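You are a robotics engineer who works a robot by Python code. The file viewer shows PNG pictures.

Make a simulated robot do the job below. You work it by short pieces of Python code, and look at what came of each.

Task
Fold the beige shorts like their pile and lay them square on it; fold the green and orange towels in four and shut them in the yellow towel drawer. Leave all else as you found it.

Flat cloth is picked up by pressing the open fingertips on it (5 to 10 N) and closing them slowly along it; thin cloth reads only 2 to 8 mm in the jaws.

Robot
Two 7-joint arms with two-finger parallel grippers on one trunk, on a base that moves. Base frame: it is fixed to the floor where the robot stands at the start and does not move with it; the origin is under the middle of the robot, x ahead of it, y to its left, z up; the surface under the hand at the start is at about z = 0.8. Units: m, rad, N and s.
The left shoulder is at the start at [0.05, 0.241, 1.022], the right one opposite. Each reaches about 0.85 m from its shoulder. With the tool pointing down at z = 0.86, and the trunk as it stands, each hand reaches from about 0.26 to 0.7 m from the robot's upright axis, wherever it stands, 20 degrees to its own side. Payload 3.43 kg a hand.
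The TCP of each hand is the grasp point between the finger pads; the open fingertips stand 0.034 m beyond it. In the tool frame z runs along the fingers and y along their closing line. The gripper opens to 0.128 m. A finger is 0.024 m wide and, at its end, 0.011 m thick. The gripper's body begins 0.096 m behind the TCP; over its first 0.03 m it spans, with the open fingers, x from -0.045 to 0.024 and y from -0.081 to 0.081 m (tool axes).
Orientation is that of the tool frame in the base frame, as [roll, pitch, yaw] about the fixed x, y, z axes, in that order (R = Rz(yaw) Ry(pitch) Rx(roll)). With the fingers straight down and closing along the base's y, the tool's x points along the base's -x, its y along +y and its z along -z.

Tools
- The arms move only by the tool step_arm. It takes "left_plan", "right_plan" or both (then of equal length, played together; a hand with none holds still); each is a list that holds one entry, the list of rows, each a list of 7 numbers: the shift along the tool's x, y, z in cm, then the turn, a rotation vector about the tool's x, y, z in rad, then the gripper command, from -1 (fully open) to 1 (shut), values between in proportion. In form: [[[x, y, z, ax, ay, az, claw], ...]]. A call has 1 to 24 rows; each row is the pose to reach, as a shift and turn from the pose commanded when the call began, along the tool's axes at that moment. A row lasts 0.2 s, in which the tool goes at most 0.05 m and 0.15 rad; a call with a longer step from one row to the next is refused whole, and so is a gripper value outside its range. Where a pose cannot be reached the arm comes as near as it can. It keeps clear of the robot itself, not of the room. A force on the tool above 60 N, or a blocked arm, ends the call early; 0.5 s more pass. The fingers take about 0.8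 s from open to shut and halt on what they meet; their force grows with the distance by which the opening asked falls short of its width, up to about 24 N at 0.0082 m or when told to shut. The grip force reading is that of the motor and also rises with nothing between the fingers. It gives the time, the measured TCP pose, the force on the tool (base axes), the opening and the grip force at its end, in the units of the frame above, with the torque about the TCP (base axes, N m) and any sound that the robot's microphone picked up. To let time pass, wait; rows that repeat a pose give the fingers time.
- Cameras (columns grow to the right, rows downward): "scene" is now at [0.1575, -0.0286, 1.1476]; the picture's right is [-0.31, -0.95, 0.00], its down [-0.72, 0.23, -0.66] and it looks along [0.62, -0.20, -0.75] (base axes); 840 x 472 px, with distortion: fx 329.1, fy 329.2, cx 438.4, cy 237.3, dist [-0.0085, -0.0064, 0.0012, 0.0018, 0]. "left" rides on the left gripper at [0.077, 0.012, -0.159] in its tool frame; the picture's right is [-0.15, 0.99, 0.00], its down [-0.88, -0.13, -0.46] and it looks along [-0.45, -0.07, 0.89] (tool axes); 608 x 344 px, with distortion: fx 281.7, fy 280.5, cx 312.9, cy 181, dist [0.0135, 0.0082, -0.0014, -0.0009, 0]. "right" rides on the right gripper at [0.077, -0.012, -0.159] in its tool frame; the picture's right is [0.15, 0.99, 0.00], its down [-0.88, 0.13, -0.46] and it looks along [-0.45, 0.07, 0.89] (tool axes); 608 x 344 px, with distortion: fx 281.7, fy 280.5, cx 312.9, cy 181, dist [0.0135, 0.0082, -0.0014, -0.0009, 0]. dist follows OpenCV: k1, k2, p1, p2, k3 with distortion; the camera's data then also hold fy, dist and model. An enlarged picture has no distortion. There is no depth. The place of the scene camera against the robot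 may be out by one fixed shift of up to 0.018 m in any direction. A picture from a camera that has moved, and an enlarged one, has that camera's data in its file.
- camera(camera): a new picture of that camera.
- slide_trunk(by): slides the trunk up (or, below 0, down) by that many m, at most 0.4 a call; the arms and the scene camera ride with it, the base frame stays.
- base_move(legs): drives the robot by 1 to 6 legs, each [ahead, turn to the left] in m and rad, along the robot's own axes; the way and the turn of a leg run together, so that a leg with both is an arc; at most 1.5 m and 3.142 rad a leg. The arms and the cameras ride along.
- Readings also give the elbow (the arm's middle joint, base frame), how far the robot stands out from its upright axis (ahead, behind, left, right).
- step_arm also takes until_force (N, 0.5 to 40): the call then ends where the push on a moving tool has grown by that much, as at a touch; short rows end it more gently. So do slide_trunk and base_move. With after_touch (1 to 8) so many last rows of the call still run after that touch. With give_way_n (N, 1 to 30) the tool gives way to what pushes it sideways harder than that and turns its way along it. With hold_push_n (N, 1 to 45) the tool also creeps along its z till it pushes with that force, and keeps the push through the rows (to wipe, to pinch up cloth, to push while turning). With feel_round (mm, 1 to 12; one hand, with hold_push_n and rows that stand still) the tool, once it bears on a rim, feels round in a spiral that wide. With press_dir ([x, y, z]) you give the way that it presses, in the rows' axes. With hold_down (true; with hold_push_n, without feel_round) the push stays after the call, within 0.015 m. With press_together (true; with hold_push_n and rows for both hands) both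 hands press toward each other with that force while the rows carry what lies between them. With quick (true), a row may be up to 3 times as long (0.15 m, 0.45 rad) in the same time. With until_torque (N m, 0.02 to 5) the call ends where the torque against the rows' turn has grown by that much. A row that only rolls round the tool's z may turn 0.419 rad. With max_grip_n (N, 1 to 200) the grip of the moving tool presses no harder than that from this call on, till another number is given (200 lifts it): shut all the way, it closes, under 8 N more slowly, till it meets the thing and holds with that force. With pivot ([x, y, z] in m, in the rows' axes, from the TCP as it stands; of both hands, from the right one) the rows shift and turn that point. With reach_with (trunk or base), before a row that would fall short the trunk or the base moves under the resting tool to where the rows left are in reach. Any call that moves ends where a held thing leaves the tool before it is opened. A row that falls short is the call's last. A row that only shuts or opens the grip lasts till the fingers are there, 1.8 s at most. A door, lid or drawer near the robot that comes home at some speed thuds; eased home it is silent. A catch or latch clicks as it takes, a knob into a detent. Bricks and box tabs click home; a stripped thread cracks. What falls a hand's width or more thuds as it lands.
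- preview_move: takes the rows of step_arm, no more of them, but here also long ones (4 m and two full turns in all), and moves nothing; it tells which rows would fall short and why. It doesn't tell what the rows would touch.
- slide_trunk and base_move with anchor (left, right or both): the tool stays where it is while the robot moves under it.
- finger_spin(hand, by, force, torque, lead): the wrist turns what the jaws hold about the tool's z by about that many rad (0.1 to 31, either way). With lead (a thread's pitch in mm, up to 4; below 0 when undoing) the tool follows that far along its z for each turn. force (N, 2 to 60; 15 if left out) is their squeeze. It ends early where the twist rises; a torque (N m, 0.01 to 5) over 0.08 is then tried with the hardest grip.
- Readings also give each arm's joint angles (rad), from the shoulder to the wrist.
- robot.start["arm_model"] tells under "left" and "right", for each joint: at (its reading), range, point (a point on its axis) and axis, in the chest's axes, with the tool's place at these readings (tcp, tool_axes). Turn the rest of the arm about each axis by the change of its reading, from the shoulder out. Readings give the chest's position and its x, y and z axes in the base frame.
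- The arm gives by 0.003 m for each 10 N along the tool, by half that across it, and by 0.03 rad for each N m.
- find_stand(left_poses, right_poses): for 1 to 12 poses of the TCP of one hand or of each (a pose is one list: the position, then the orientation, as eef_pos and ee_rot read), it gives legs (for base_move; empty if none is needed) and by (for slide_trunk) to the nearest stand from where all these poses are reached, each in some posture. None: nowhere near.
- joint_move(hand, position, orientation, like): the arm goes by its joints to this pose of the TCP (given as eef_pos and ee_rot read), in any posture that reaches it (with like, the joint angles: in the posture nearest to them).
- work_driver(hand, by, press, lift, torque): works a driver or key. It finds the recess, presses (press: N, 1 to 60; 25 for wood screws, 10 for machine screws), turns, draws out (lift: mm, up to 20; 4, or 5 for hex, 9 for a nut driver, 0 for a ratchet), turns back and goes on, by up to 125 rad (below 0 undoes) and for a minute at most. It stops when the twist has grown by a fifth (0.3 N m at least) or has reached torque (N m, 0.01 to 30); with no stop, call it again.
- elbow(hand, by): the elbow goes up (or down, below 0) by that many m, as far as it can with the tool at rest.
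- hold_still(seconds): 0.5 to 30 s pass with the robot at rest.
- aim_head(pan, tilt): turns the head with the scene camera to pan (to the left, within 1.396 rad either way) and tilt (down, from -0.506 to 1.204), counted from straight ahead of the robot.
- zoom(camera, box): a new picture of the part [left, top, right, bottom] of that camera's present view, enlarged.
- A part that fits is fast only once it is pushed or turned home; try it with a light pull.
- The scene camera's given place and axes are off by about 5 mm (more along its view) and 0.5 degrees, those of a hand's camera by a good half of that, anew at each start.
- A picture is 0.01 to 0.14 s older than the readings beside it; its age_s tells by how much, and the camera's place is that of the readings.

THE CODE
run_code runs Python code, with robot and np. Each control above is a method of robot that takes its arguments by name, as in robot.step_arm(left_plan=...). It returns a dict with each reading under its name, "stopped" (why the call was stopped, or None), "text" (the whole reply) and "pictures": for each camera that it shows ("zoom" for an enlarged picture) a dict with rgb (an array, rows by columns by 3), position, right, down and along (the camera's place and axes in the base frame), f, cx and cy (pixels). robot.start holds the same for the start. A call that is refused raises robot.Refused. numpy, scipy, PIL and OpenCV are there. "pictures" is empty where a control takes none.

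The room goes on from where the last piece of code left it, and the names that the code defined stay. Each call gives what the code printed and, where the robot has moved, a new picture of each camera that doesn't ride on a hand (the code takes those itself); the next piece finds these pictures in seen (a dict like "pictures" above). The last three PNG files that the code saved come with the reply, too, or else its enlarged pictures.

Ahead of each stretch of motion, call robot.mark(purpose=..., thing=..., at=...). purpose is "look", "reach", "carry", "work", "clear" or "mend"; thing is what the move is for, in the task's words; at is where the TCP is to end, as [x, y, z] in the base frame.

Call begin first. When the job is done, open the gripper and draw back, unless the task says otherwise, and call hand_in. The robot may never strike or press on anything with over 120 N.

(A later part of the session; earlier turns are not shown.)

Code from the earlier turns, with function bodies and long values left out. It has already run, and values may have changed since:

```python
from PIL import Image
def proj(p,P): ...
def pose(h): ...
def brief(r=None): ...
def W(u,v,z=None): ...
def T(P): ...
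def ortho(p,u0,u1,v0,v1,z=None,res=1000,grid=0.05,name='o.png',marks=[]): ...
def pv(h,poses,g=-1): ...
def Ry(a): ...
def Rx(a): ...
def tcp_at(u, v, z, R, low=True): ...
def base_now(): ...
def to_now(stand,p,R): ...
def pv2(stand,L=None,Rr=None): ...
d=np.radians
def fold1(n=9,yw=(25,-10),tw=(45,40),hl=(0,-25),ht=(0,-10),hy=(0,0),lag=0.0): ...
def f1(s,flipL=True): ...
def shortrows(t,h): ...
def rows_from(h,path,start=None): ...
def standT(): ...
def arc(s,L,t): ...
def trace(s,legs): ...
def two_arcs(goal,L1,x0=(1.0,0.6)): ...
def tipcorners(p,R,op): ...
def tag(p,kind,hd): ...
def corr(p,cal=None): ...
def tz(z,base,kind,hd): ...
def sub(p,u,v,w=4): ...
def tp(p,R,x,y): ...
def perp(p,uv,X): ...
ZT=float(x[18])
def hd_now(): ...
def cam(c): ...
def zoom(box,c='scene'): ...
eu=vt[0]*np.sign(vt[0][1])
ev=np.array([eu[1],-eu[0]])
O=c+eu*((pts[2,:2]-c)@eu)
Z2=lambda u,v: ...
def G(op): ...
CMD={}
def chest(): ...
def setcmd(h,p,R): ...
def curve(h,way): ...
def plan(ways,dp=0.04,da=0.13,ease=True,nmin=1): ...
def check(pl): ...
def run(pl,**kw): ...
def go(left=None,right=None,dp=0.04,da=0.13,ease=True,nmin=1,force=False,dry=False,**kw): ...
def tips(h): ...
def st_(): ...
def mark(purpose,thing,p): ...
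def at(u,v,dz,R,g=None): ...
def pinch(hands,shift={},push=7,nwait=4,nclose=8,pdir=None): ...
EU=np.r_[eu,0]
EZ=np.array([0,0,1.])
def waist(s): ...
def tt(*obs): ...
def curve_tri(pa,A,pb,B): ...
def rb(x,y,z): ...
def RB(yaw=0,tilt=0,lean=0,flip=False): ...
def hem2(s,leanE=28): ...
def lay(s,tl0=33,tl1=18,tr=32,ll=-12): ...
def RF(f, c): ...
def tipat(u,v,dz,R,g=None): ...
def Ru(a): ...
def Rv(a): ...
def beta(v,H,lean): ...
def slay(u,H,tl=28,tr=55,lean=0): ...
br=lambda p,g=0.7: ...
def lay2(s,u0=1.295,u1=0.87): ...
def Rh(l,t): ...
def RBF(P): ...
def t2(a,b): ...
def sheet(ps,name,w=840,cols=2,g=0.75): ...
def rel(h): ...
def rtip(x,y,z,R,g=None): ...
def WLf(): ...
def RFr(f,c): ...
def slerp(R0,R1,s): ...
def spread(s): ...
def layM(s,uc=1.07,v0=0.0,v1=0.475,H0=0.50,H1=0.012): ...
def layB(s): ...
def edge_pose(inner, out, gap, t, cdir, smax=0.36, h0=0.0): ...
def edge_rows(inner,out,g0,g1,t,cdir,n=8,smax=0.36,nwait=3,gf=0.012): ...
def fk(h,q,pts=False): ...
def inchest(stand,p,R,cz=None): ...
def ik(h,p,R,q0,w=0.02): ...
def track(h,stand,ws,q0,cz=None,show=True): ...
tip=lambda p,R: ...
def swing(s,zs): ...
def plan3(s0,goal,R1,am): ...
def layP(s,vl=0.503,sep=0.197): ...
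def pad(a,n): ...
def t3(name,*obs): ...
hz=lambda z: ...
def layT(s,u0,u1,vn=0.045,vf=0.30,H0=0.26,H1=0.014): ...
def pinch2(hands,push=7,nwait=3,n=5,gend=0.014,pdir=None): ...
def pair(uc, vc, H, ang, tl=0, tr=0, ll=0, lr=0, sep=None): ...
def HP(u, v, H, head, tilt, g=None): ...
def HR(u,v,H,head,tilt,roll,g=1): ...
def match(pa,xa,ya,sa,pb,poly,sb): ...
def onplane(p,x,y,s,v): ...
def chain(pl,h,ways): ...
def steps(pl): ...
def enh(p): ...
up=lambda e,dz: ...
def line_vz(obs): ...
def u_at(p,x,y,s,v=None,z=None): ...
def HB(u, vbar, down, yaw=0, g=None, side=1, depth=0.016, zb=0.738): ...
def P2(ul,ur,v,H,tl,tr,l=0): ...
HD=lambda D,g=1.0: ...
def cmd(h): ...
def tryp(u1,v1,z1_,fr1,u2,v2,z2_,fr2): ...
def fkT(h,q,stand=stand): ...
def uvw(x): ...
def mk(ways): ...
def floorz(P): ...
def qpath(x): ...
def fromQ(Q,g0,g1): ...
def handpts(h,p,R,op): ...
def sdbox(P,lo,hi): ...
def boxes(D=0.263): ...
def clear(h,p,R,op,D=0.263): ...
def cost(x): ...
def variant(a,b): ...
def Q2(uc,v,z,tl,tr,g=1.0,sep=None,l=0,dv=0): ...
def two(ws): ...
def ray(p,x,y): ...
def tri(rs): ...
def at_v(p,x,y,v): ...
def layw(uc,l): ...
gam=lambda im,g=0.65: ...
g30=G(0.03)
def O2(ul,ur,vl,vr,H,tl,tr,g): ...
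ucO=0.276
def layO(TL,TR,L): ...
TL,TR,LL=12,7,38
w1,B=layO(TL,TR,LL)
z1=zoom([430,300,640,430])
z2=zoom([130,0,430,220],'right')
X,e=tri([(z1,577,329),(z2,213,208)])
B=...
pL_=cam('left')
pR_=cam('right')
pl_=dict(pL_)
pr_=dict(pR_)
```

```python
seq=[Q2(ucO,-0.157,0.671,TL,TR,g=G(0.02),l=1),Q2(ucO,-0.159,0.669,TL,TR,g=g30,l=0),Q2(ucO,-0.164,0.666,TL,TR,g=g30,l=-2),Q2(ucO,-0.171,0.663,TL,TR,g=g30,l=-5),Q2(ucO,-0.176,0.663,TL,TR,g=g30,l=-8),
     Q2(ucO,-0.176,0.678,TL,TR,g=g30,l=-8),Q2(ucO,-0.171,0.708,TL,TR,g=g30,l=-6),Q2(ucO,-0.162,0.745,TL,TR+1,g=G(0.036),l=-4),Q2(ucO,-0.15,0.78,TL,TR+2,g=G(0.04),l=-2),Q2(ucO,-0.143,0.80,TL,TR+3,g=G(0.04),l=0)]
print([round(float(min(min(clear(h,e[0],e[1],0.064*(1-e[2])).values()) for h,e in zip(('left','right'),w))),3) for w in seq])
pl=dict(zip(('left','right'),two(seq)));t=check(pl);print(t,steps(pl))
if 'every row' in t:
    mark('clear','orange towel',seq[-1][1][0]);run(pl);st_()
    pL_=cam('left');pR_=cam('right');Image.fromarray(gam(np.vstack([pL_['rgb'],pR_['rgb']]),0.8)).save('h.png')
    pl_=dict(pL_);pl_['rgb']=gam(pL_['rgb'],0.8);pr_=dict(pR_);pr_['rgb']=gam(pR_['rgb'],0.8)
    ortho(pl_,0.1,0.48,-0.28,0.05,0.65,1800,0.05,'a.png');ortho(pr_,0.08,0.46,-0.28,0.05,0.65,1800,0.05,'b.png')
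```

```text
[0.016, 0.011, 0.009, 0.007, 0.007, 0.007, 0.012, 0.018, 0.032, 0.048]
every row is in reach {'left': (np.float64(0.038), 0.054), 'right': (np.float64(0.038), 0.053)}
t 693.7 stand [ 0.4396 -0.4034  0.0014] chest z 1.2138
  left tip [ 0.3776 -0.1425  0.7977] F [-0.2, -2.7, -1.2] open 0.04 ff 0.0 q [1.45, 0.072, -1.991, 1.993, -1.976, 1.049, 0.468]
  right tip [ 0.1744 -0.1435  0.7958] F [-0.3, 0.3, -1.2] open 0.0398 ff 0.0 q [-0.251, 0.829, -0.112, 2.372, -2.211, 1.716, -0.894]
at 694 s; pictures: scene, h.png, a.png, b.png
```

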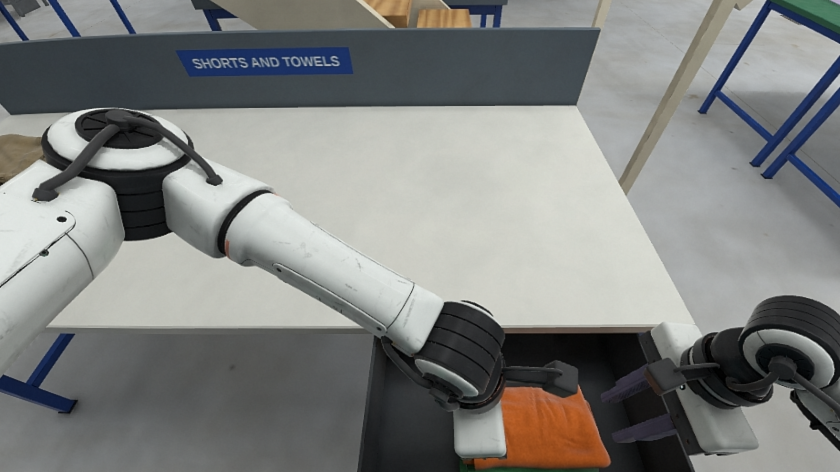

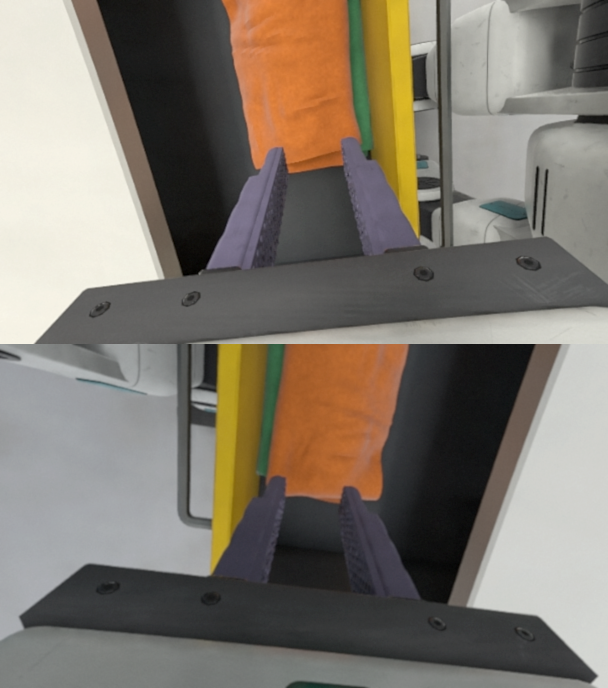

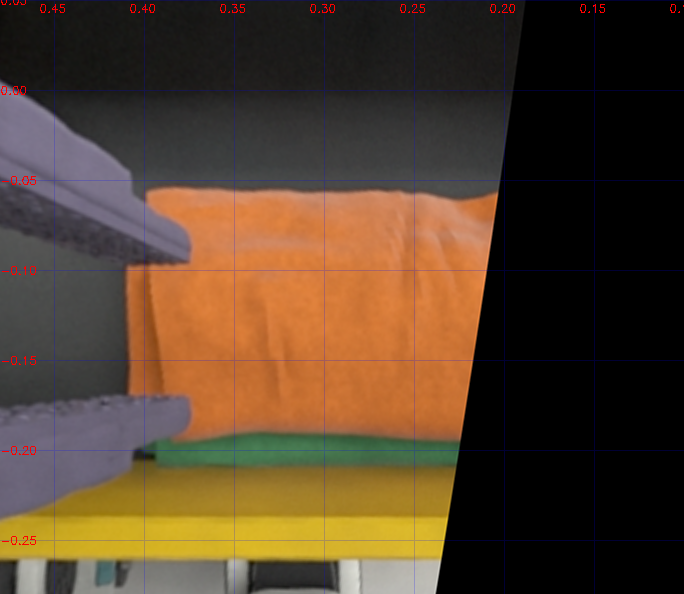

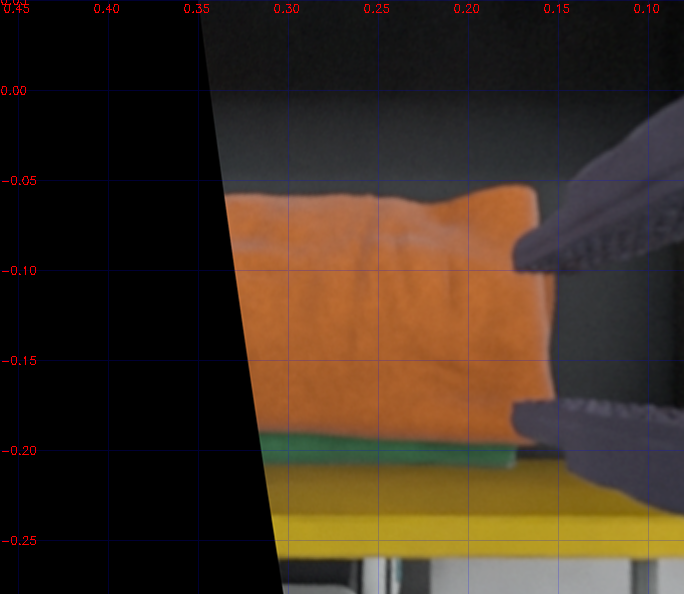

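```python
z1=zoom([450,370,630,472]);Image.fromarray(gam(z1['rgb'],0.85)).save('z1.png')
z2=zoom([220,0,440,190],'right');Image.fromarray(gam(z2['rgb'],0.7)).save('z2.png')
z3=zoom([190,0,410,190],'left');Image.fromarray(gam(z3['rgb'],0.85)).save('z3.png')
```

```text
at 694 s; pictures: z1.png, z2.png, z3.png
```

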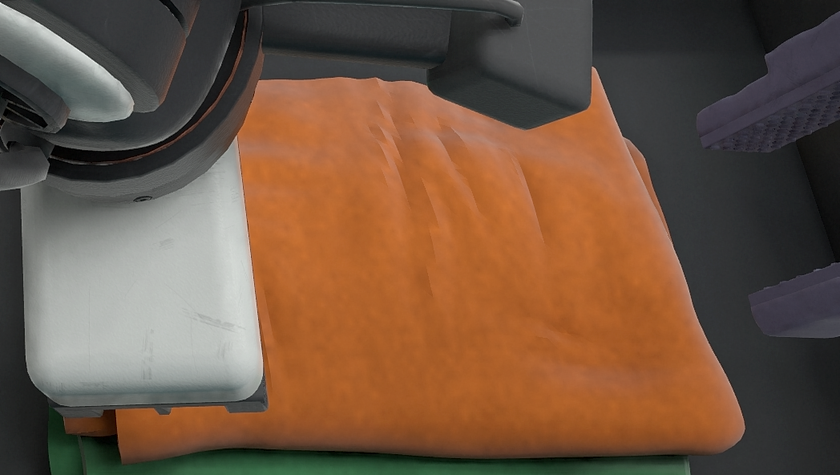

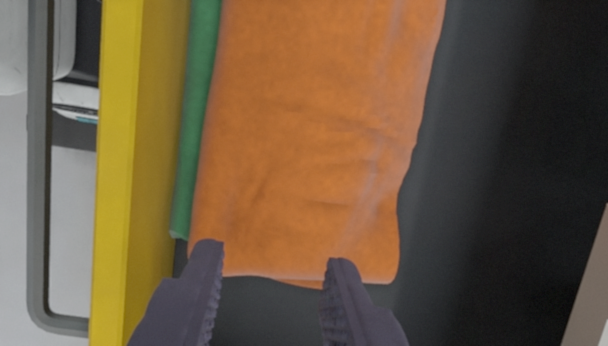

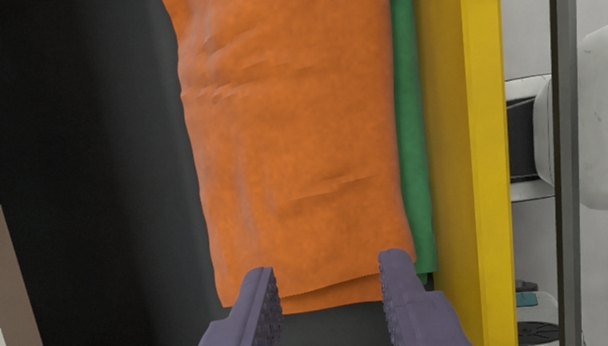

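```python
def side(h,u,v,z,t,g,l=0):
    a,b=P2(u,u,v,z-ZT,t,t,l);e=a if h=='left' else b
    return (e[0],e[1],g)
Lw=[side('left',0.47,-0.125,0.815,26,G(0.06)),side('left',0.60,-0.11,0.81,48,G(0.1))]
Rw=[side('right',0.13,-0.145,0.81,25,G(0.05)),side('right',0.075,-0.14,0.805,42,G(0.07))]
pl=plan({'left':Lw,'right':Rw});print(check(pl))
print([round(float(min(min(clear(h,*pl[h][i][:2],0.064*(1-pl[h][i][2])).values()) for h in pl)),3) for i in range(len(pl['left']))])
mark('clear','orange towel',Lw[-1][0])
go(Lw,Rw);st_()
pL_=cam('left');pR_=cam('right');Image.fromarray(gam(np.vstack([pL_['rgb'],pR_['rgb']]),0.8)).save('h.png')
def zat(c,p,P,w):
    q=proj(p,np.array([P]))[0];return zoom([q[0]-w,q[1]-w*0.566,q[0]+w,q[1]+w*0.566],c)
z3=zat('left',pL_,W(0.405,-0.12,0.64),75);Image.fromarray(gam(z3['rgb'],0.75)).resize((1216,692),Image.BICUBIC).save('z3.png')
z2=zat('right',pR_,W(0.16,-0.12,0.64),80);Image.fromarray(gam(z2['rgb'],0.6)).resize((1216,692),Image.BICUBIC).save('z2.png')
```

```text
every row is in reach
[0.049, 0.049, 0.05, 0.049, 0.045, 0.042, 0.039, 0.038]
t 696.5 stand [ 0.4396 -0.4034  0.0014] chest z 1.215
  left tip [ 0.6071 -0.1095  0.8012] F [0.7, -3.9, -1.3] open 0.1001 ff 0.0 q [1.19, 1.325, -1.984, 2.051, -0.937, 0.515, -1.576]
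  right tip [ 0.0663 -0.1401  0.7951] F [0.4, 1.9, -0.3] open 0.0697 ff 0.2 q [-0.499, 0.846, 0.454, 1.719, -1.489, 1.651, -1.737]
at 697 s; pictures: scene, h.png, z3.png, z2.png
```

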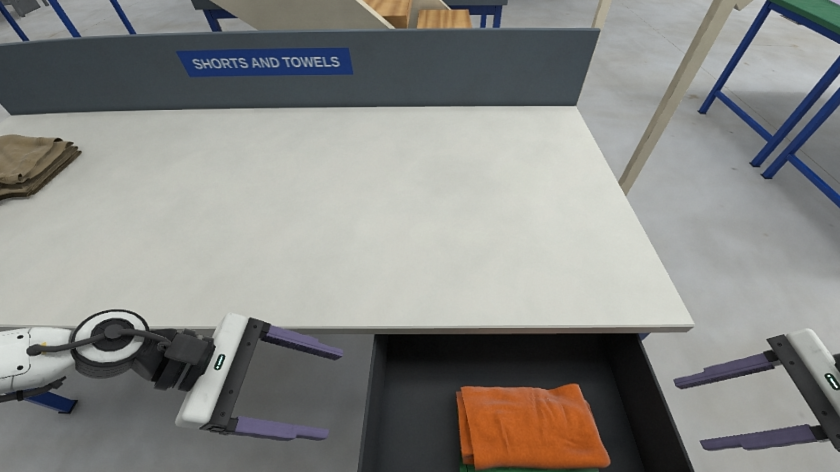

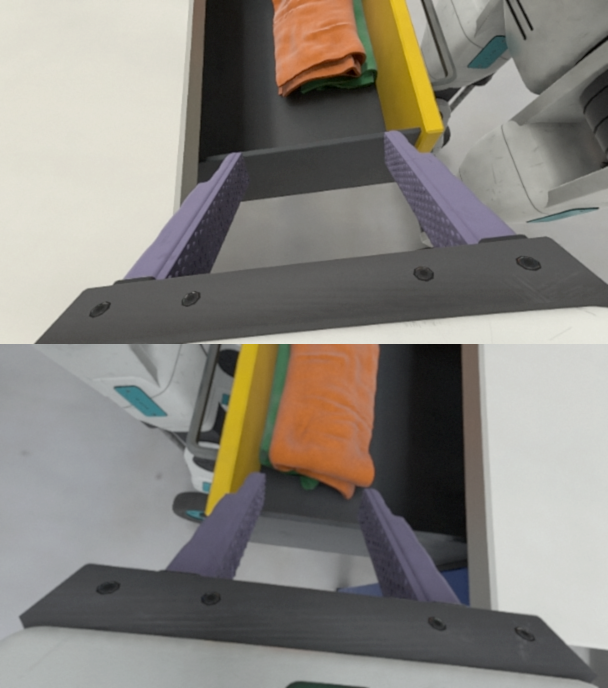

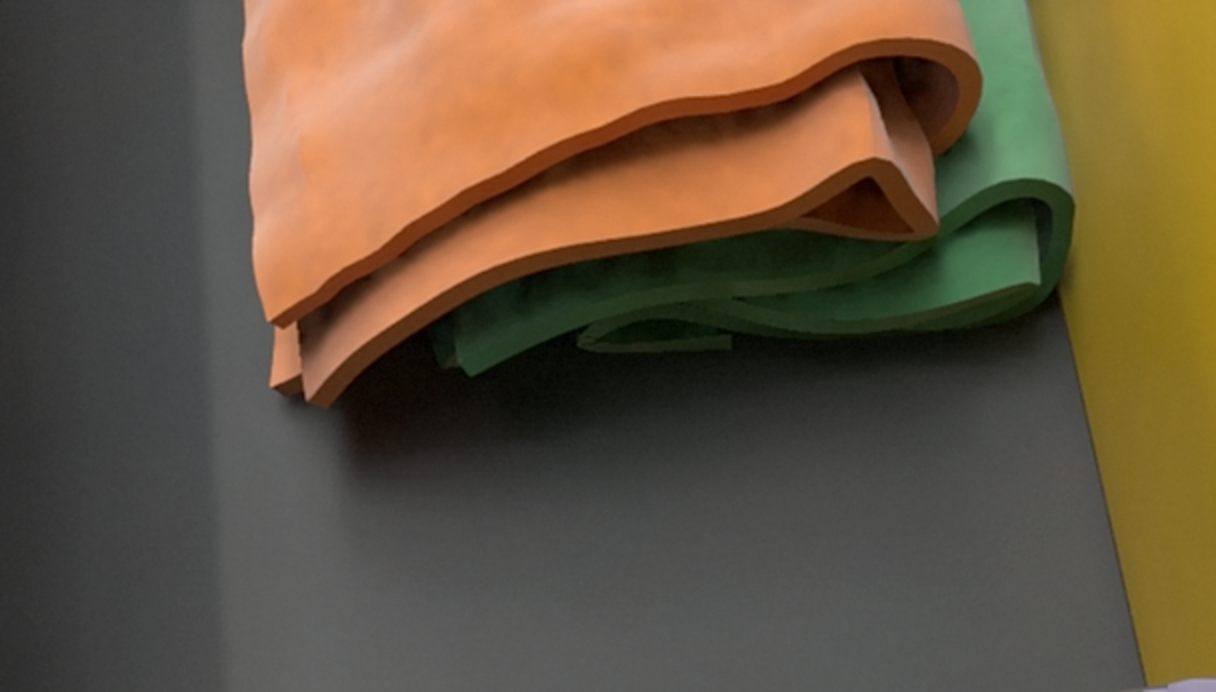

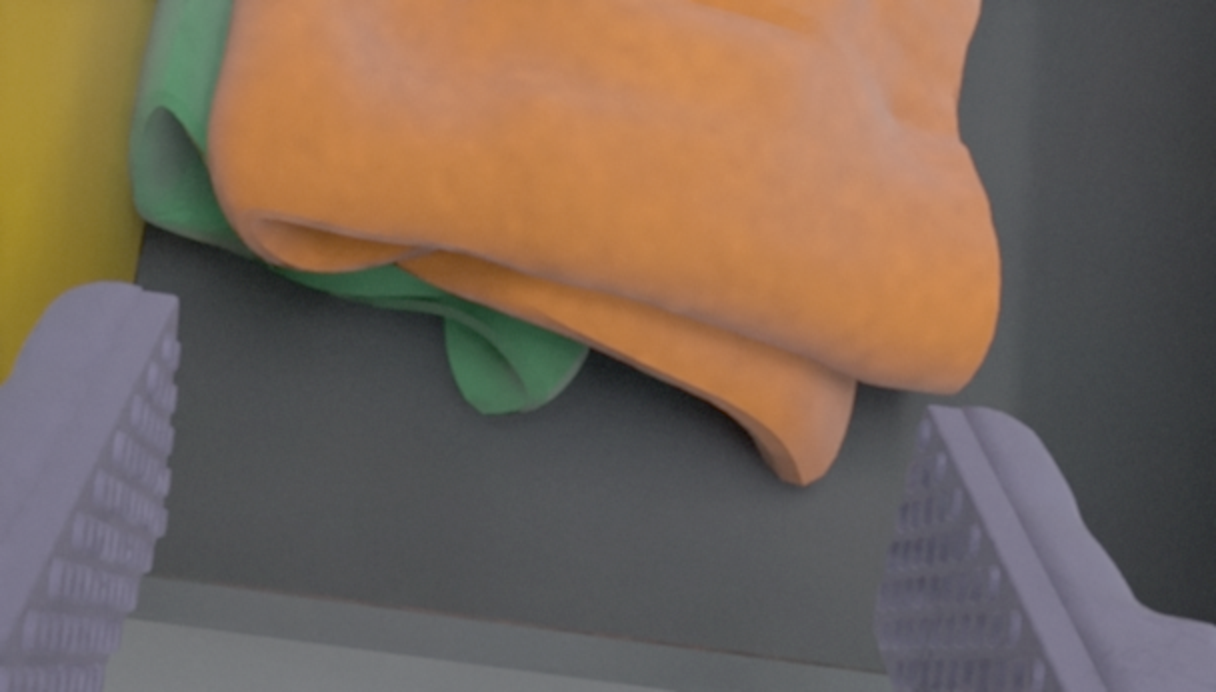

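```python
def at_z(p,x,y,zz):
    o,dv_=ray(p,x,y);return T(o+dv_*(zz-o[2])/dv_[2]).round(3)
def at_u(p,x,y,u):
    o,dv_=ray(p,x,y);return T(o+dv_*(u-T(o)[0])/(dv_@EU)).round(3)
k=z3['rgb'].shape[1]/1216
for nm,x,y,zz in(('flap end',731,345,0.622),('tuck fold',582,345,0.626),('green top hem',470,375,0.625),('orange hem2',320,405,0.63),('orange hem1',275,325,0.648),('green fold',1074,215,0.635),('orange fold',982,75,0.655),('wall/floor',1143,685,0.62)):
    print(nm,at_z(z3,x*k,y*k,zz))
for nm,x,y,zz in(('green flap',487,413,0.622),('orange low',805,485,0.63),('orange top',985,370,0.648),('green fold',135,170,0.635),('orange fold',212,160,0.655)):
    print(nm,at_z(z2,x*k,y*k,zz))
# better hand model for the tight window between panel and table
def handpts(h,p,R,op):
    P=[]
    for sy in(-1,1):
        for z,t_ in((0.034,0.011),(0.017,0.012),(0.0,0.014),(-0.03,0.018),(-0.06,0.024),(-0.09,0.028)):
            for x in(-0.012,0.012):
                P+= [(x,sy*op/2,z),(x,sy*(op/2+t_),z)]
    for z in np.linspace(-0.096,-0.156,13):
        for x in(-0.045,0.024):
            for y in np.linspace(-0.081,0.081,9): P.append((x,y,z))
    for z in(-0.17,-0.2,-0.25):
        for x,y in((-0.05,0),(0,0.055),(0,-0.055),(0.05,0)): P.append((x,y,z))
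    for y in(-0.035,0.035):
        for x,z in((0.1,-0.15),(0.06,-0.135),(0.1,-0.185)): P.append((x,y,z))
    P=np.array(P)@R.T+p
    return np.stack([(P[:,:2]-O)@eu,(P[:,:2]-O)@ev,P[:,2]],1)
def cl2(w): return {k:round(float(min(clear(h,e[0],e[1],0.064*(1-e[2]))[k] for h,e in zip(('left','right'),w))),3) for k in('panel','table','wr','floor')}
S0=0.175;ucS=0.2825;gC=G(0.004)
push=[(-0.165,-6),(-0.125,-2),(-0.10,5),(-0.07,14),(-0.05,21),(-0.03,28),(-0.02,31)]
PB=[Q2(ucS,v,0.648+0.012*abs(np.sin(d(l))),7,7,g=gC,l=l) for v,l in push]
for w,(v,l) in zip(PB,push): print(v,l,cl2(w))
def EP(vf,zf,gap,l,g=None):
    # far finger's inner tip edge at (vf,zf)
    return Q2(ucS,vf-gap/2*np.cos(d(l)),zf-gap/2*np.sin(d(l)),7,7,g=G(gap) if g is None else g,l=l)
EPs=[EP(-0.018,0.65,gp,l) for gp,l in((0.07,19),(0.06,22),(0.05,26),(0.04,28),(0.033,28))]
for w in EPs: print(cl2(w))
app=[Q2(ucS,-0.15,0.80,14,14,g=G(0.03),sep=0.25),Q2(ucS,-0.165,0.72,8,8,g=gC,l=-5)]
go(*two(app+PB+[EP(-0.02,0.70,0.07,20)]+EPs+[Q2(ucS,-0.04,0.70,7,7,l=30),Q2(ucS,-0.045,0.745,7,7,l=30),Q2(ucS,-0.1,0.715,7,7,l=18),Q2(ucS,-0.16,0.675,7,7,l=0)]),dry=True)
```

```text
flap end [ 0.394 -0.144  0.622]
tuck fold [ 0.392 -0.115  0.626]
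green top hem [ 0.394 -0.092  0.625]
orange hem2 [ 0.399 -0.062  0.63 ]
orange hem1 [ 0.394 -0.058  0.648]
green fold [ 0.386 -0.212  0.635]
orange fold [ 0.368 -0.196  0.655]
wall/floor [ 0.482 -0.209  0.62 ]
green flap [ 0.152 -0.141  0.622]
orange low [ 0.143 -0.081  0.63 ]
orange top [ 0.162 -0.054  0.648]
green fold [ 0.184 -0.21   0.635]
orange fold [ 0.178 -0.194  0.655]
-0.165 -6 {'panel': 0.015, 'table': 0.067, 'wr': 0.05, 'floor': 0.026}
-0.125 -2 {'panel': 0.013, 'table': 0.039, 'wr': 0.05, 'floor': 0.027}
-0.1 5 {'panel': 0.017, 'table': 0.03, 'wr': 0.05, 'floor': 0.026}
-0.07 14 {'panel': 0.026, 'table': 0.022, 'wr': 0.048, 'floor': 0.026}
-0.05 21 {'panel': 0.027, 'table': 0.019, 'wr': 0.046, 'floor': 0.026}
-0.03 28 {'panel': 0.025, 'table': 0.017, 'wr': 0.044, 'floor': 0.026}
-0.02 31 {'panel': 0.024, 'table': 0.015, 'wr': 0.043, 'floor': 0.026}
{'panel': 0.027, 'table': 0.015, 'wr': 0.045, 'floor': 0.002}
{'panel': 0.023, 'table': 0.017, 'wr': 0.044, 'floor': 0.002}
{'panel': 0.015, 'table': 0.022, 'wr': 0.043, 'floor': 0.002}
{'panel': 0.014, 'table': 0.023, 'wr': 0.042, 'floor': 0.005}
{'panel': 0.017, 'table': 0.02, 'wr': 0.043, 'floor': 0.008}
33 rows: right hand would fall short: row 13, 18 (row 13: joint 5 at its end (1 is at the shoulder); short by 0.006 m and 0.052 rad; another posture of the arm reaches the last pose; with reach_with the robot looks for a place from which the rows are in reach)
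at 697 s; pictures: scene
```

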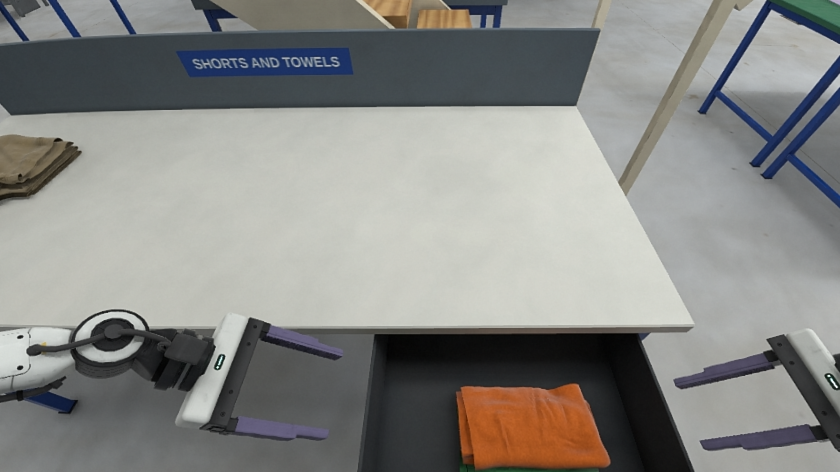

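```python
def mkall(TL_,TR_,uc,sep):
    global S0
    S0=sep
    PB=[Q2(uc,v,0.648+0.012*abs(np.sin(d(l))),TL_,TR_,g=gC,l=l) for v,l in push]
    EPf=lambda vf,zf,gap,l,g=None:Q2(uc,vf-gap/2*np.cos(d(l)),zf-gap/2*np.sin(d(l)),TL_,TR_,g=G(gap) if g is None else g,l=l)
    EPs=[EPf(-0.018,0.65,gp,l) for gp,l in((0.07,19),(0.06,22),(0.05,26),(0.04,28),(0.033,28))]
    app=[Q2(uc+0.01,-0.15,0.80,20,20,g=G(0.04),sep=0.27),Q2(uc,-0.165,0.72,TL_+1,TR_+1,g=gC,l=-5)]
    rest=[Q2(uc,-0.04,0.70,TL_,TR_,l=30),Q2(uc,-0.045,0.745,TL_,TR_,l=30),Q2(uc,-0.1,0.715,TL_,TR_,l=18),Q2(uc,-0.16,0.675,TL_,TR_,l=0)]
    return app,PB,EPf,EPs,rest
push=[(-0.165,-6),(-0.125,-2),(-0.10,5),(-0.07,13),(-0.05,20),(-0.03,26),(-0.022,28)]
for c in((7,11,0.285,0.16),(6,12,0.285,0.16),(5,13,0.285,0.16),(6,11,0.283,0.165),(4,15,0.285,0.16)):
    app,PB,EPf,EPs,rest=mkall(*c)
    pl=plan(dict(zip(('left','right'),two(app+PB+[EPf(-0.02,0.70,0.07,20)]+EPs+rest))));print(c,check(pl)[:170])
    print('   ',[min(cl2(w)['panel'],cl2(w)['table']) for w in PB+EPs])
```

```text
(7, 11, 0.285, 0.16) every row is in reach
    [0.01, 0.01, 0.017, 0.018, 0.015, 0.01, 0.007, 0.014, 0.016, 0.014, 0.013, 0.016]
(6, 12, 0.285, 0.16) every row is in reach
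    [0.009, 0.009, 0.017, 0.018, 0.015, 0.01, 0.007, 0.014, 0.016, 0.014, 0.012, 0.016]
(5, 13, 0.285, 0.16) every row is in reach
    [0.008, 0.008, 0.017, 0.018, 0.015, 0.01, 0.007, 0.014, 0.016, 0.014, 0.012, 0.016]
(6, 11, 0.283, 0.165) every row is in reach
    [0.01, 0.01, 0.017, 0.018, 0.015, 0.01, 0.007, 0.014, 0.016, 0.014, 0.013, 0.016]
(4, 15, 0.285, 0.16) every row is in reach
    [0.005, 0.007, 0.017, 0.018, 0.014, 0.009, 0.006, 0.013, 0.015, 0.013, 0.012, 0.015]
at 697 s; pictures: scene
```

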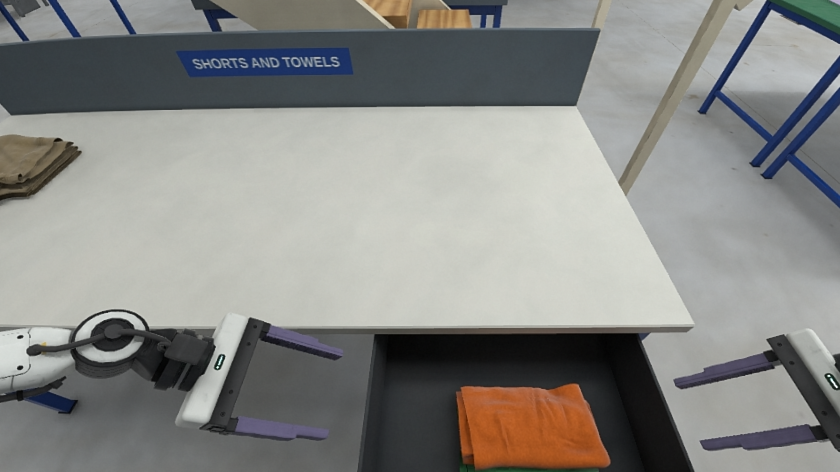

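```python
TL,TR,ucS=7,11,0.285
push=[(-0.165,-6),(-0.125,-2),(-0.10,5),(-0.07,14),(-0.05,21),(-0.03,28),(-0.024,30)]
app,PB,EPf,EPs,rest=mkall(TL,TR,ucS,0.16)
app=[Q2(ucS+0.015,-0.145,0.81,24,22,g=G(0.04),sep=0.30),Q2(ucS,-0.162,0.745,TL+3,TR+2,g=gC,l=-4,sep=0.175),Q2(ucS,-0.165,0.68,TL,TR,g=gC,l=-6)]
pl=plan(dict(zip(('left','right'),two(app))))
print([round(float(min(min(clear(h,*pl[h][i][:2],0.064*(1-pl[h][i][2])).values()) for h in pl)),3) for i in range(len(pl['left']))])
mark('mend','green towel',app[-1][1][0])
go(*two(app));st_()
pL_=cam('left');pR_=cam('right');Image.fromarray(gam(np.vstack([pL_['rgb'],pR_['rgb']]),0.45)).save('h.png')
pl_=dict(pL_);pl_['rgb']=gam(pL_['rgb'],0.4)
ortho(pl_,0.05,0.6,-0.25,0.3,0.62,1200,0.05,'a.png');None
```

```text
[0.04, 0.043, 0.047, 0.053, 0.053, 0.049, 0.034, 0.033, 0.032, 0.03, 0.029]
t 699.5 stand [ 0.4396 -0.4034  0.0014] chest z 1.2142
  left tip [ 0.3732 -0.1646  0.6798] F [-1.0, -1.9, -0.5] open 0.0049 ff 0.2 q [1.058, 0.024, -1.977, 1.635, -2.066, 1.101, 0.216]
  right tip [ 0.1935 -0.1665  0.676 ] F [0.2, 0.6, -0.4] open 0.0038 ff 0.0 q [-0.262, 0.709, -0.346, 2.054, -2.391, 1.499, -1.014]
at 700 s; pictures: scene, h.png, a.png
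```

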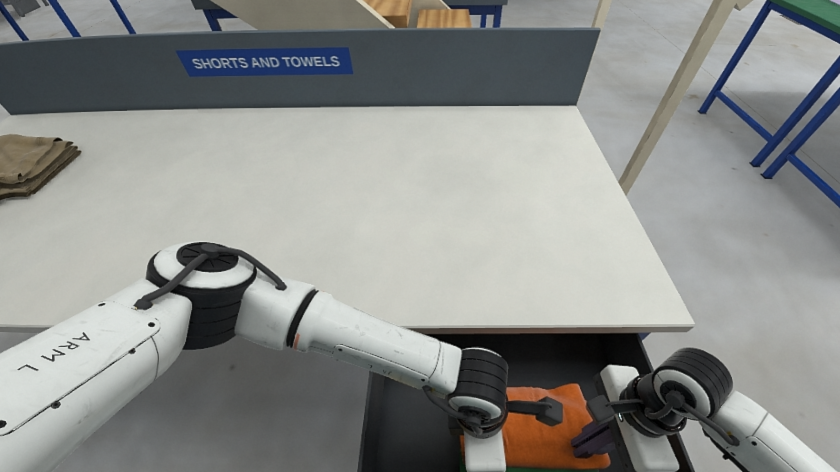

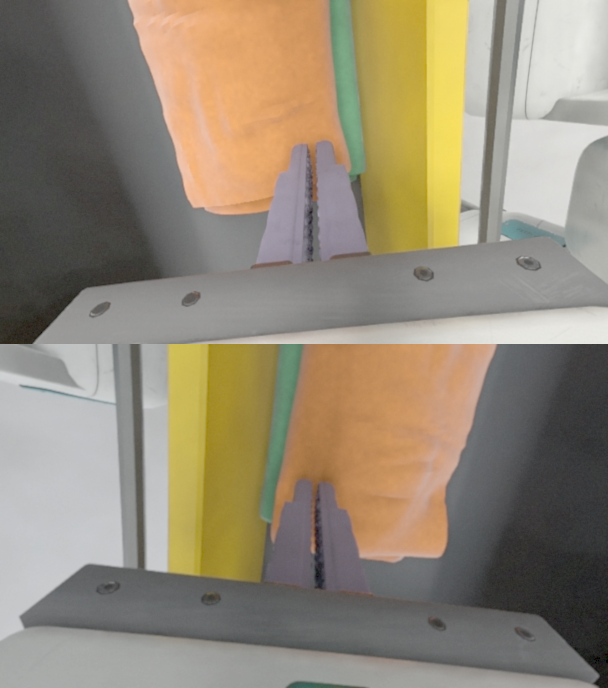

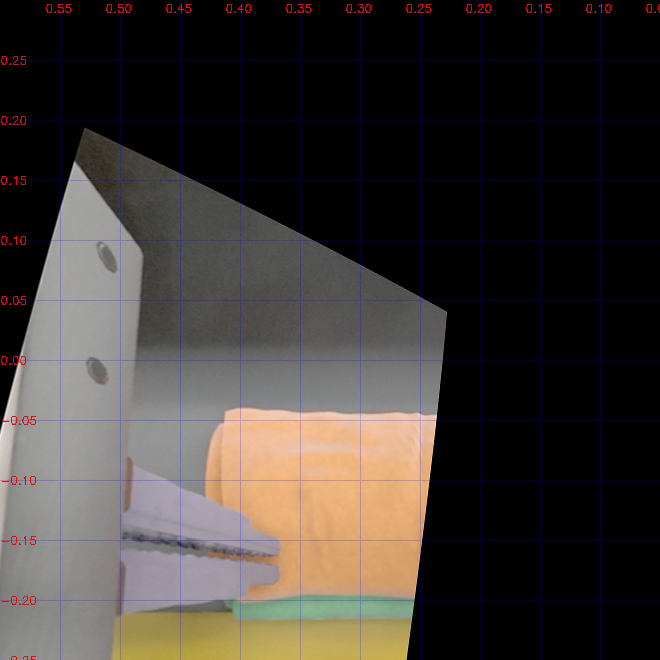

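```python
pl={}
for h in('left','right'):
    p,R=cmd(h);pl[h]=[(p-EZ*0.008,R,gC),(p-EZ*0.015,R,gC)]+[(p-EZ*0.015,R,gC)]*4
mark('mend','green towel',pl['right'][-1][0])
r=run(pl,hold_push_n=5);st_()
print(T(tip(*pose('left'))),T(tip(*pose('right'))))
pL_=cam('left');pR_=cam('right');Image.fromarray(gam(np.vstack([pL_['rgb'],pR_['rgb']]),0.7)).save('h.png')
```

```text
t 701.0 stand [ 0.4396 -0.4034  0.0014] chest z 1.2142
  left tip [ 0.3733 -0.1658  0.6579] F [-1.1, -2.1, 1.7] open 0.0034 ff 0.0 q [1.018, 0.014, -1.998, 1.571, -2.086, 1.065, 0.192]
  right tip [ 0.1943 -0.1667  0.6571] F [-0.1, 0.0, 3.8] open 0.0038 ff 0.7 q [-0.257, 0.691, -0.374, 1.997, -2.414, 1.45, -1.038]
[ 0.3639 -0.1658  0.659 ] [ 0.2061 -0.1665  0.6594]
at 701 s; pictures: scene, h.png
```

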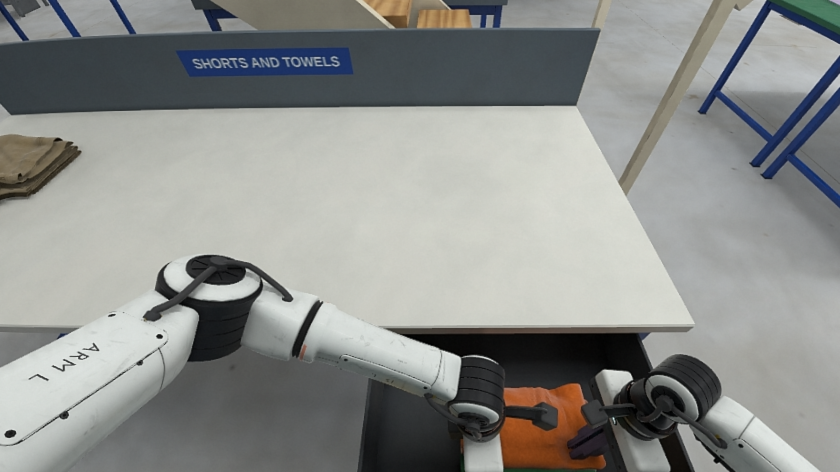

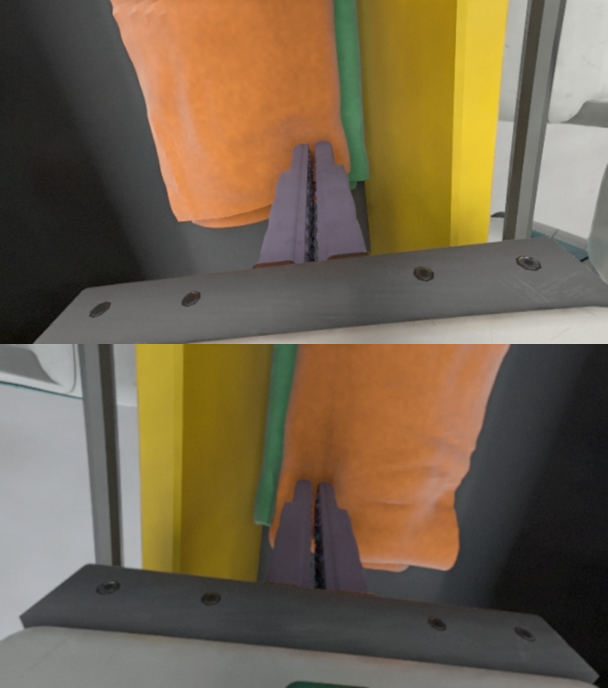

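```python
def dragrows(v0,v1,n,nstill=0):
    vs=[p_[0] for p_ in push];ls=[p_[1] for p_ in push]
    pl={}
    for i,h in enumerate(('left','right')):
        p,R=cmd(h);t0=T(tip(p,R));l0=np.interp(t0[1],vs,ls);rows=[(p,R,gC)]*nstill
        for k_ in range(1,n+1):
            v=t0[1]+(v1-t0[1])*k_/n;l=np.interp(v,vs,ls)
            z=t0[2]+0.013*(abs(np.sin(d(l)))-abs(np.sin(d(l0))))
            rows.append(Q2(ucS,v,z,TL,TR,g=gC,l=l)[i])
        pl[h]=rows
    return pl
def vert():
    a=cmd('left')[1].T@-EZ;b=cmd('right')[1].T@-EZ;m=(a+b)/2;return [float(x) for x in m/np.linalg.norm(m)]
CMD.clear()
pl=dragrows(-0.166,-0.115,6,4);print(check(pl),steps(pl))
mark('mend','green towel',Q2(ucS,-0.024,0.66,TL,TR,l=30)[1][0])
r=run(pl,hold_push_n=6,press_dir=vert());st_()
print(T(tip(*pose('left'))),T(tip(*pose('right'))))
pL_=cam('left');pR_=cam('right');Image.fromarray(gam(np.vstack([pL_['rgb'],pR_['rgb']]),0.7)).save('h.png')
```

```text
every row is in reach {'left': (np.float64(0.008), 0.042), 'right': (np.float64(0.008), 0.043)}
t 703.5 stand [ 0.4396 -0.4034  0.0014] chest z 1.2142
  left tip [ 0.3738 -0.1167  0.6512] F [-1.7, -2.0, 5.6] open 0.0034 ff 0.1 q [1.037, 0.014, -2.005, 1.515, -2.166, 1.033, 0.182]
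  right tip [ 0.1942 -0.116   0.6528] F [-1.3, 1.9, 4.1] open 0.0038 ff 0.0 q [-0.185, 0.67, -0.389, 1.936, -2.452, 1.368, -1.07]
[ 0.3633 -0.1167  0.6526] [ 0.206  -0.116   0.6551]
at 704 s; pictures: scene, h.png
```

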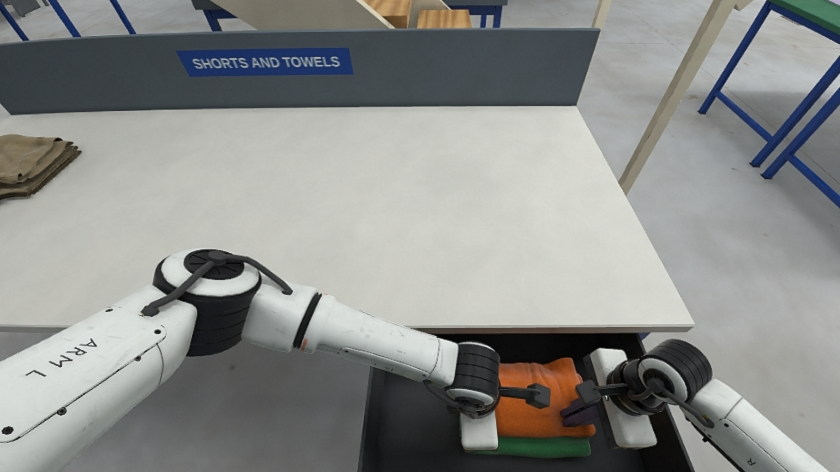

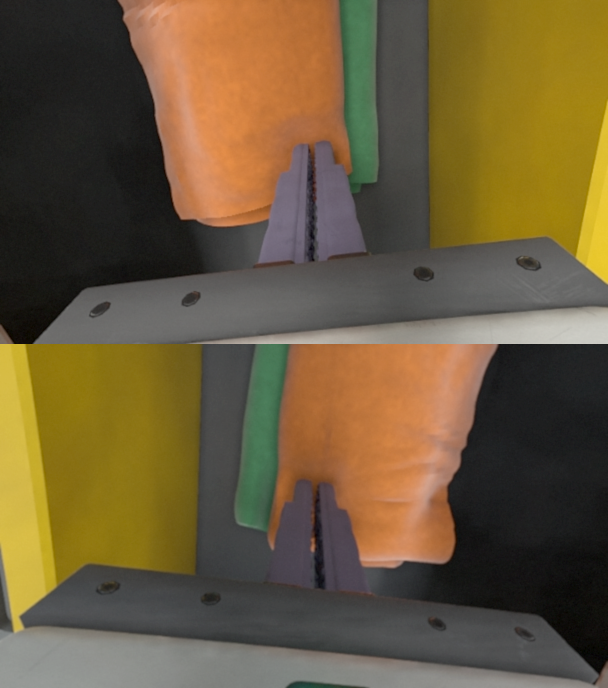

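```python
pl=dragrows(-0.116,-0.024,12,0);print(check(pl),steps(pl))
print([round(float(min(min(v_ for k_,v_ in clear(h,*pl[h][i][:2],0.004).items() if k_!='floor') for h in pl)),3) for i in range(len(pl['left']))])
r=run(pl,hold_push_n=6,press_dir=vert());st_()
print(T(tip(*pose('left'))),T(tip(*pose('right'))))
pL_=cam('left');pR_=cam('right');Image.fromarray(gam(np.vstack([pL_['rgb'],pR_['rgb']]),0.6)).save('h.png')
pl_=dict(pL_);pl_['rgb']=gam(pL_['rgb'],0.6);pr_=dict(pR_);pr_['rgb']=gam(pR_['rgb'],0.6)
ortho(pl_,0.2,0.48,-0.15,0.15,0.64,1800,0.05,'a.png');ortho(pr_,0.08,0.36,-0.15,0.15,0.64,1800,0.05,'b.png');None
```

```text
every row is in reach {'left': (np.float64(0.006), 0.047), 'right': (np.float64(0.006), 0.048)}
[0.016, 0.018, 0.02, 0.023, 0.023, 0.021, 0.02, 0.019, 0.018, 0.017, 0.016, 0.016]
t 706.4 stand [ 0.4396 -0.4034  0.0014] chest z 1.2142
  left tip [ 0.3744 -0.0232  0.6591] F [-1.9, -2.5, 1.1] open 0.004 ff 0.0 q [1.016, -0.052, -2.147, 1.51, -2.756, 1.197, 0.527]
  right tip [ 0.1922 -0.0253  0.6622] F [-2.5, 1.9, 0.9] open 0.0038 ff 0.1 q [-0.349, 0.634, -0.339, 1.944, -2.805, 0.817, -1.079]
[ 0.3666 -0.0237  0.6599] [ 0.204  -0.0264  0.6642]
at 706 s; pictures: scene, h.png, a.png, b.png
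```

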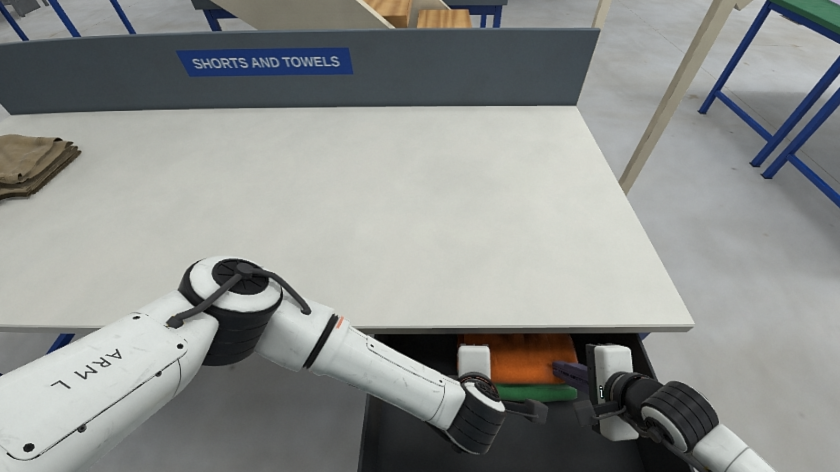

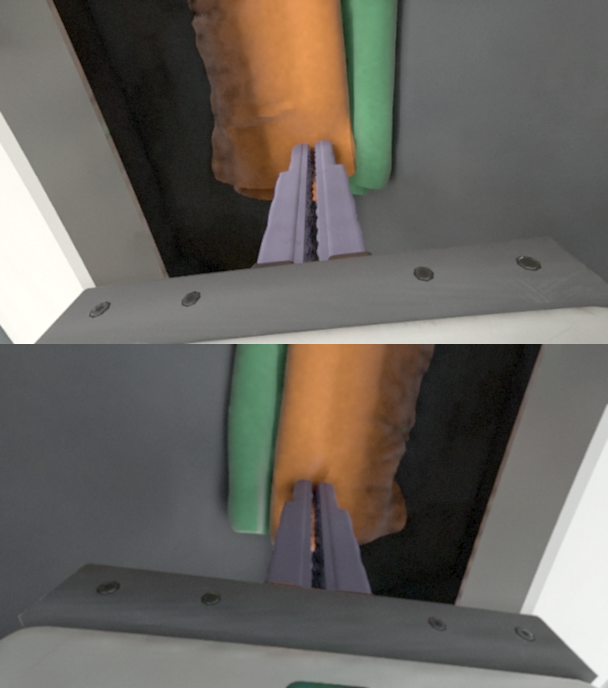

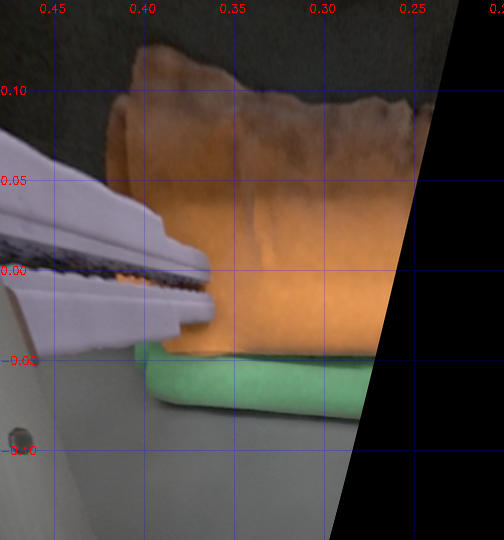

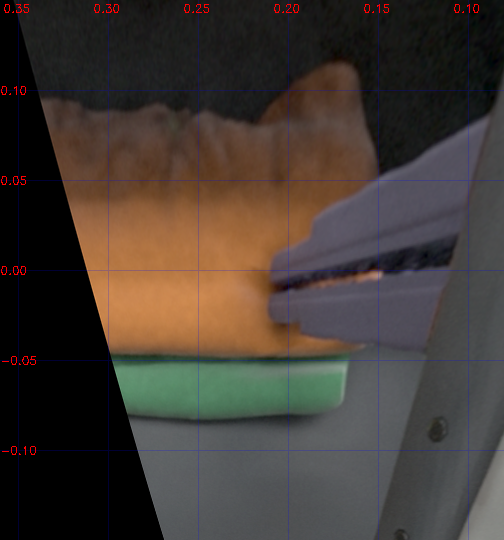

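```python
CMD.clear()
def EP2(vf,zf,gap,l,g=None,dvr=0.0):
    a=EPf(vf,zf,gap,l,g)[0];b=EPf(vf+dvr,zf+0.001,gap,l,g)[1];return a,b
seq=[EP2(-0.024,0.676,0.004,29),EP2(-0.025,0.69,0.03,25),EP2(-0.025,0.697,0.058,21),EP2(-0.024,0.698,0.075,19.5),EP2(-0.023,0.696,0.075,19.5),EP2(-0.022,0.688,0.075,19.5,dvr=-0.001),EP2(-0.022,0.674,0.075,19.5,dvr=-0.002),EP2(-0.022,0.660,0.075,19.5,dvr=-0.003)]
for w in seq: print(cl2(w))
pl=dict(zip(('left','right'),two(seq)));t=check(pl);print(t,steps(pl))
if 'every row' in t:
    mark('mend','green towel',seq[-1][1][0]);run(pl);st_()
    pL_=cam('left');pR_=cam('right');Image.fromarray(gam(np.vstack([pL_['rgb'],pR_['rgb']]),0.6)).save('h.png')
    z2=zoom([190,60,430,240],'right');Image.fromarray(gam(z2['rgb'],0.55)).save('z2.png')
    z3=zoom([200,60,440,240],'left');Image.fromarray(gam(z3['rgb'],0.65)).save('z3.png')
```

```text
{'panel': 0.035, 'table': 0.025, 'wr': 0.046, 'floor': 0.047}
{'panel': 0.039, 'table': 0.032, 'wr': 0.049, 'floor': 0.051}
{'panel': 0.037, 'table': 0.031, 'wr': 0.052, 'floor': 0.051}
{'panel': 0.033, 'table': 0.028, 'wr': 0.052, 'floor': 0.048}
{'panel': 0.034, 'table': 0.028, 'wr': 0.052, 'floor': 0.046}
{'panel': 0.031, 'table': 0.028, 'wr': 0.05, 'floor': 0.038}
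{'panel': 0.025, 'table': 0.023, 'wr': 0.047, 'floor': 0.024}
{'panel': 0.02, 'table': 0.023, 'wr': 0.045, 'floor': 0.01}
every row is in reach {'left': (np.float64(0.014), 0.07), 'right': (np.float64(0.014), 0.071)}
t 708.5 stand [ 0.4396 -0.4034  0.0014] chest z 1.2142
  left tip [ 0.3744 -0.0571  0.6456] F [-0.8, -3.4, 0.7] open 0.0754 ff 0.3 q [1.007, -0.021, -2.087, 1.511, -2.576, 1.114, 0.415]
  right tip [ 0.1933 -0.0585  0.6468] F [-1.1, 1.2, 2.6] open 0.0752 ff 0.4 q [-0.295, 0.661, -0.379, 1.941, -2.691, 0.995, -1.068]
at 709 s; pictures: scene, h.png, z2.png, z3.png
```

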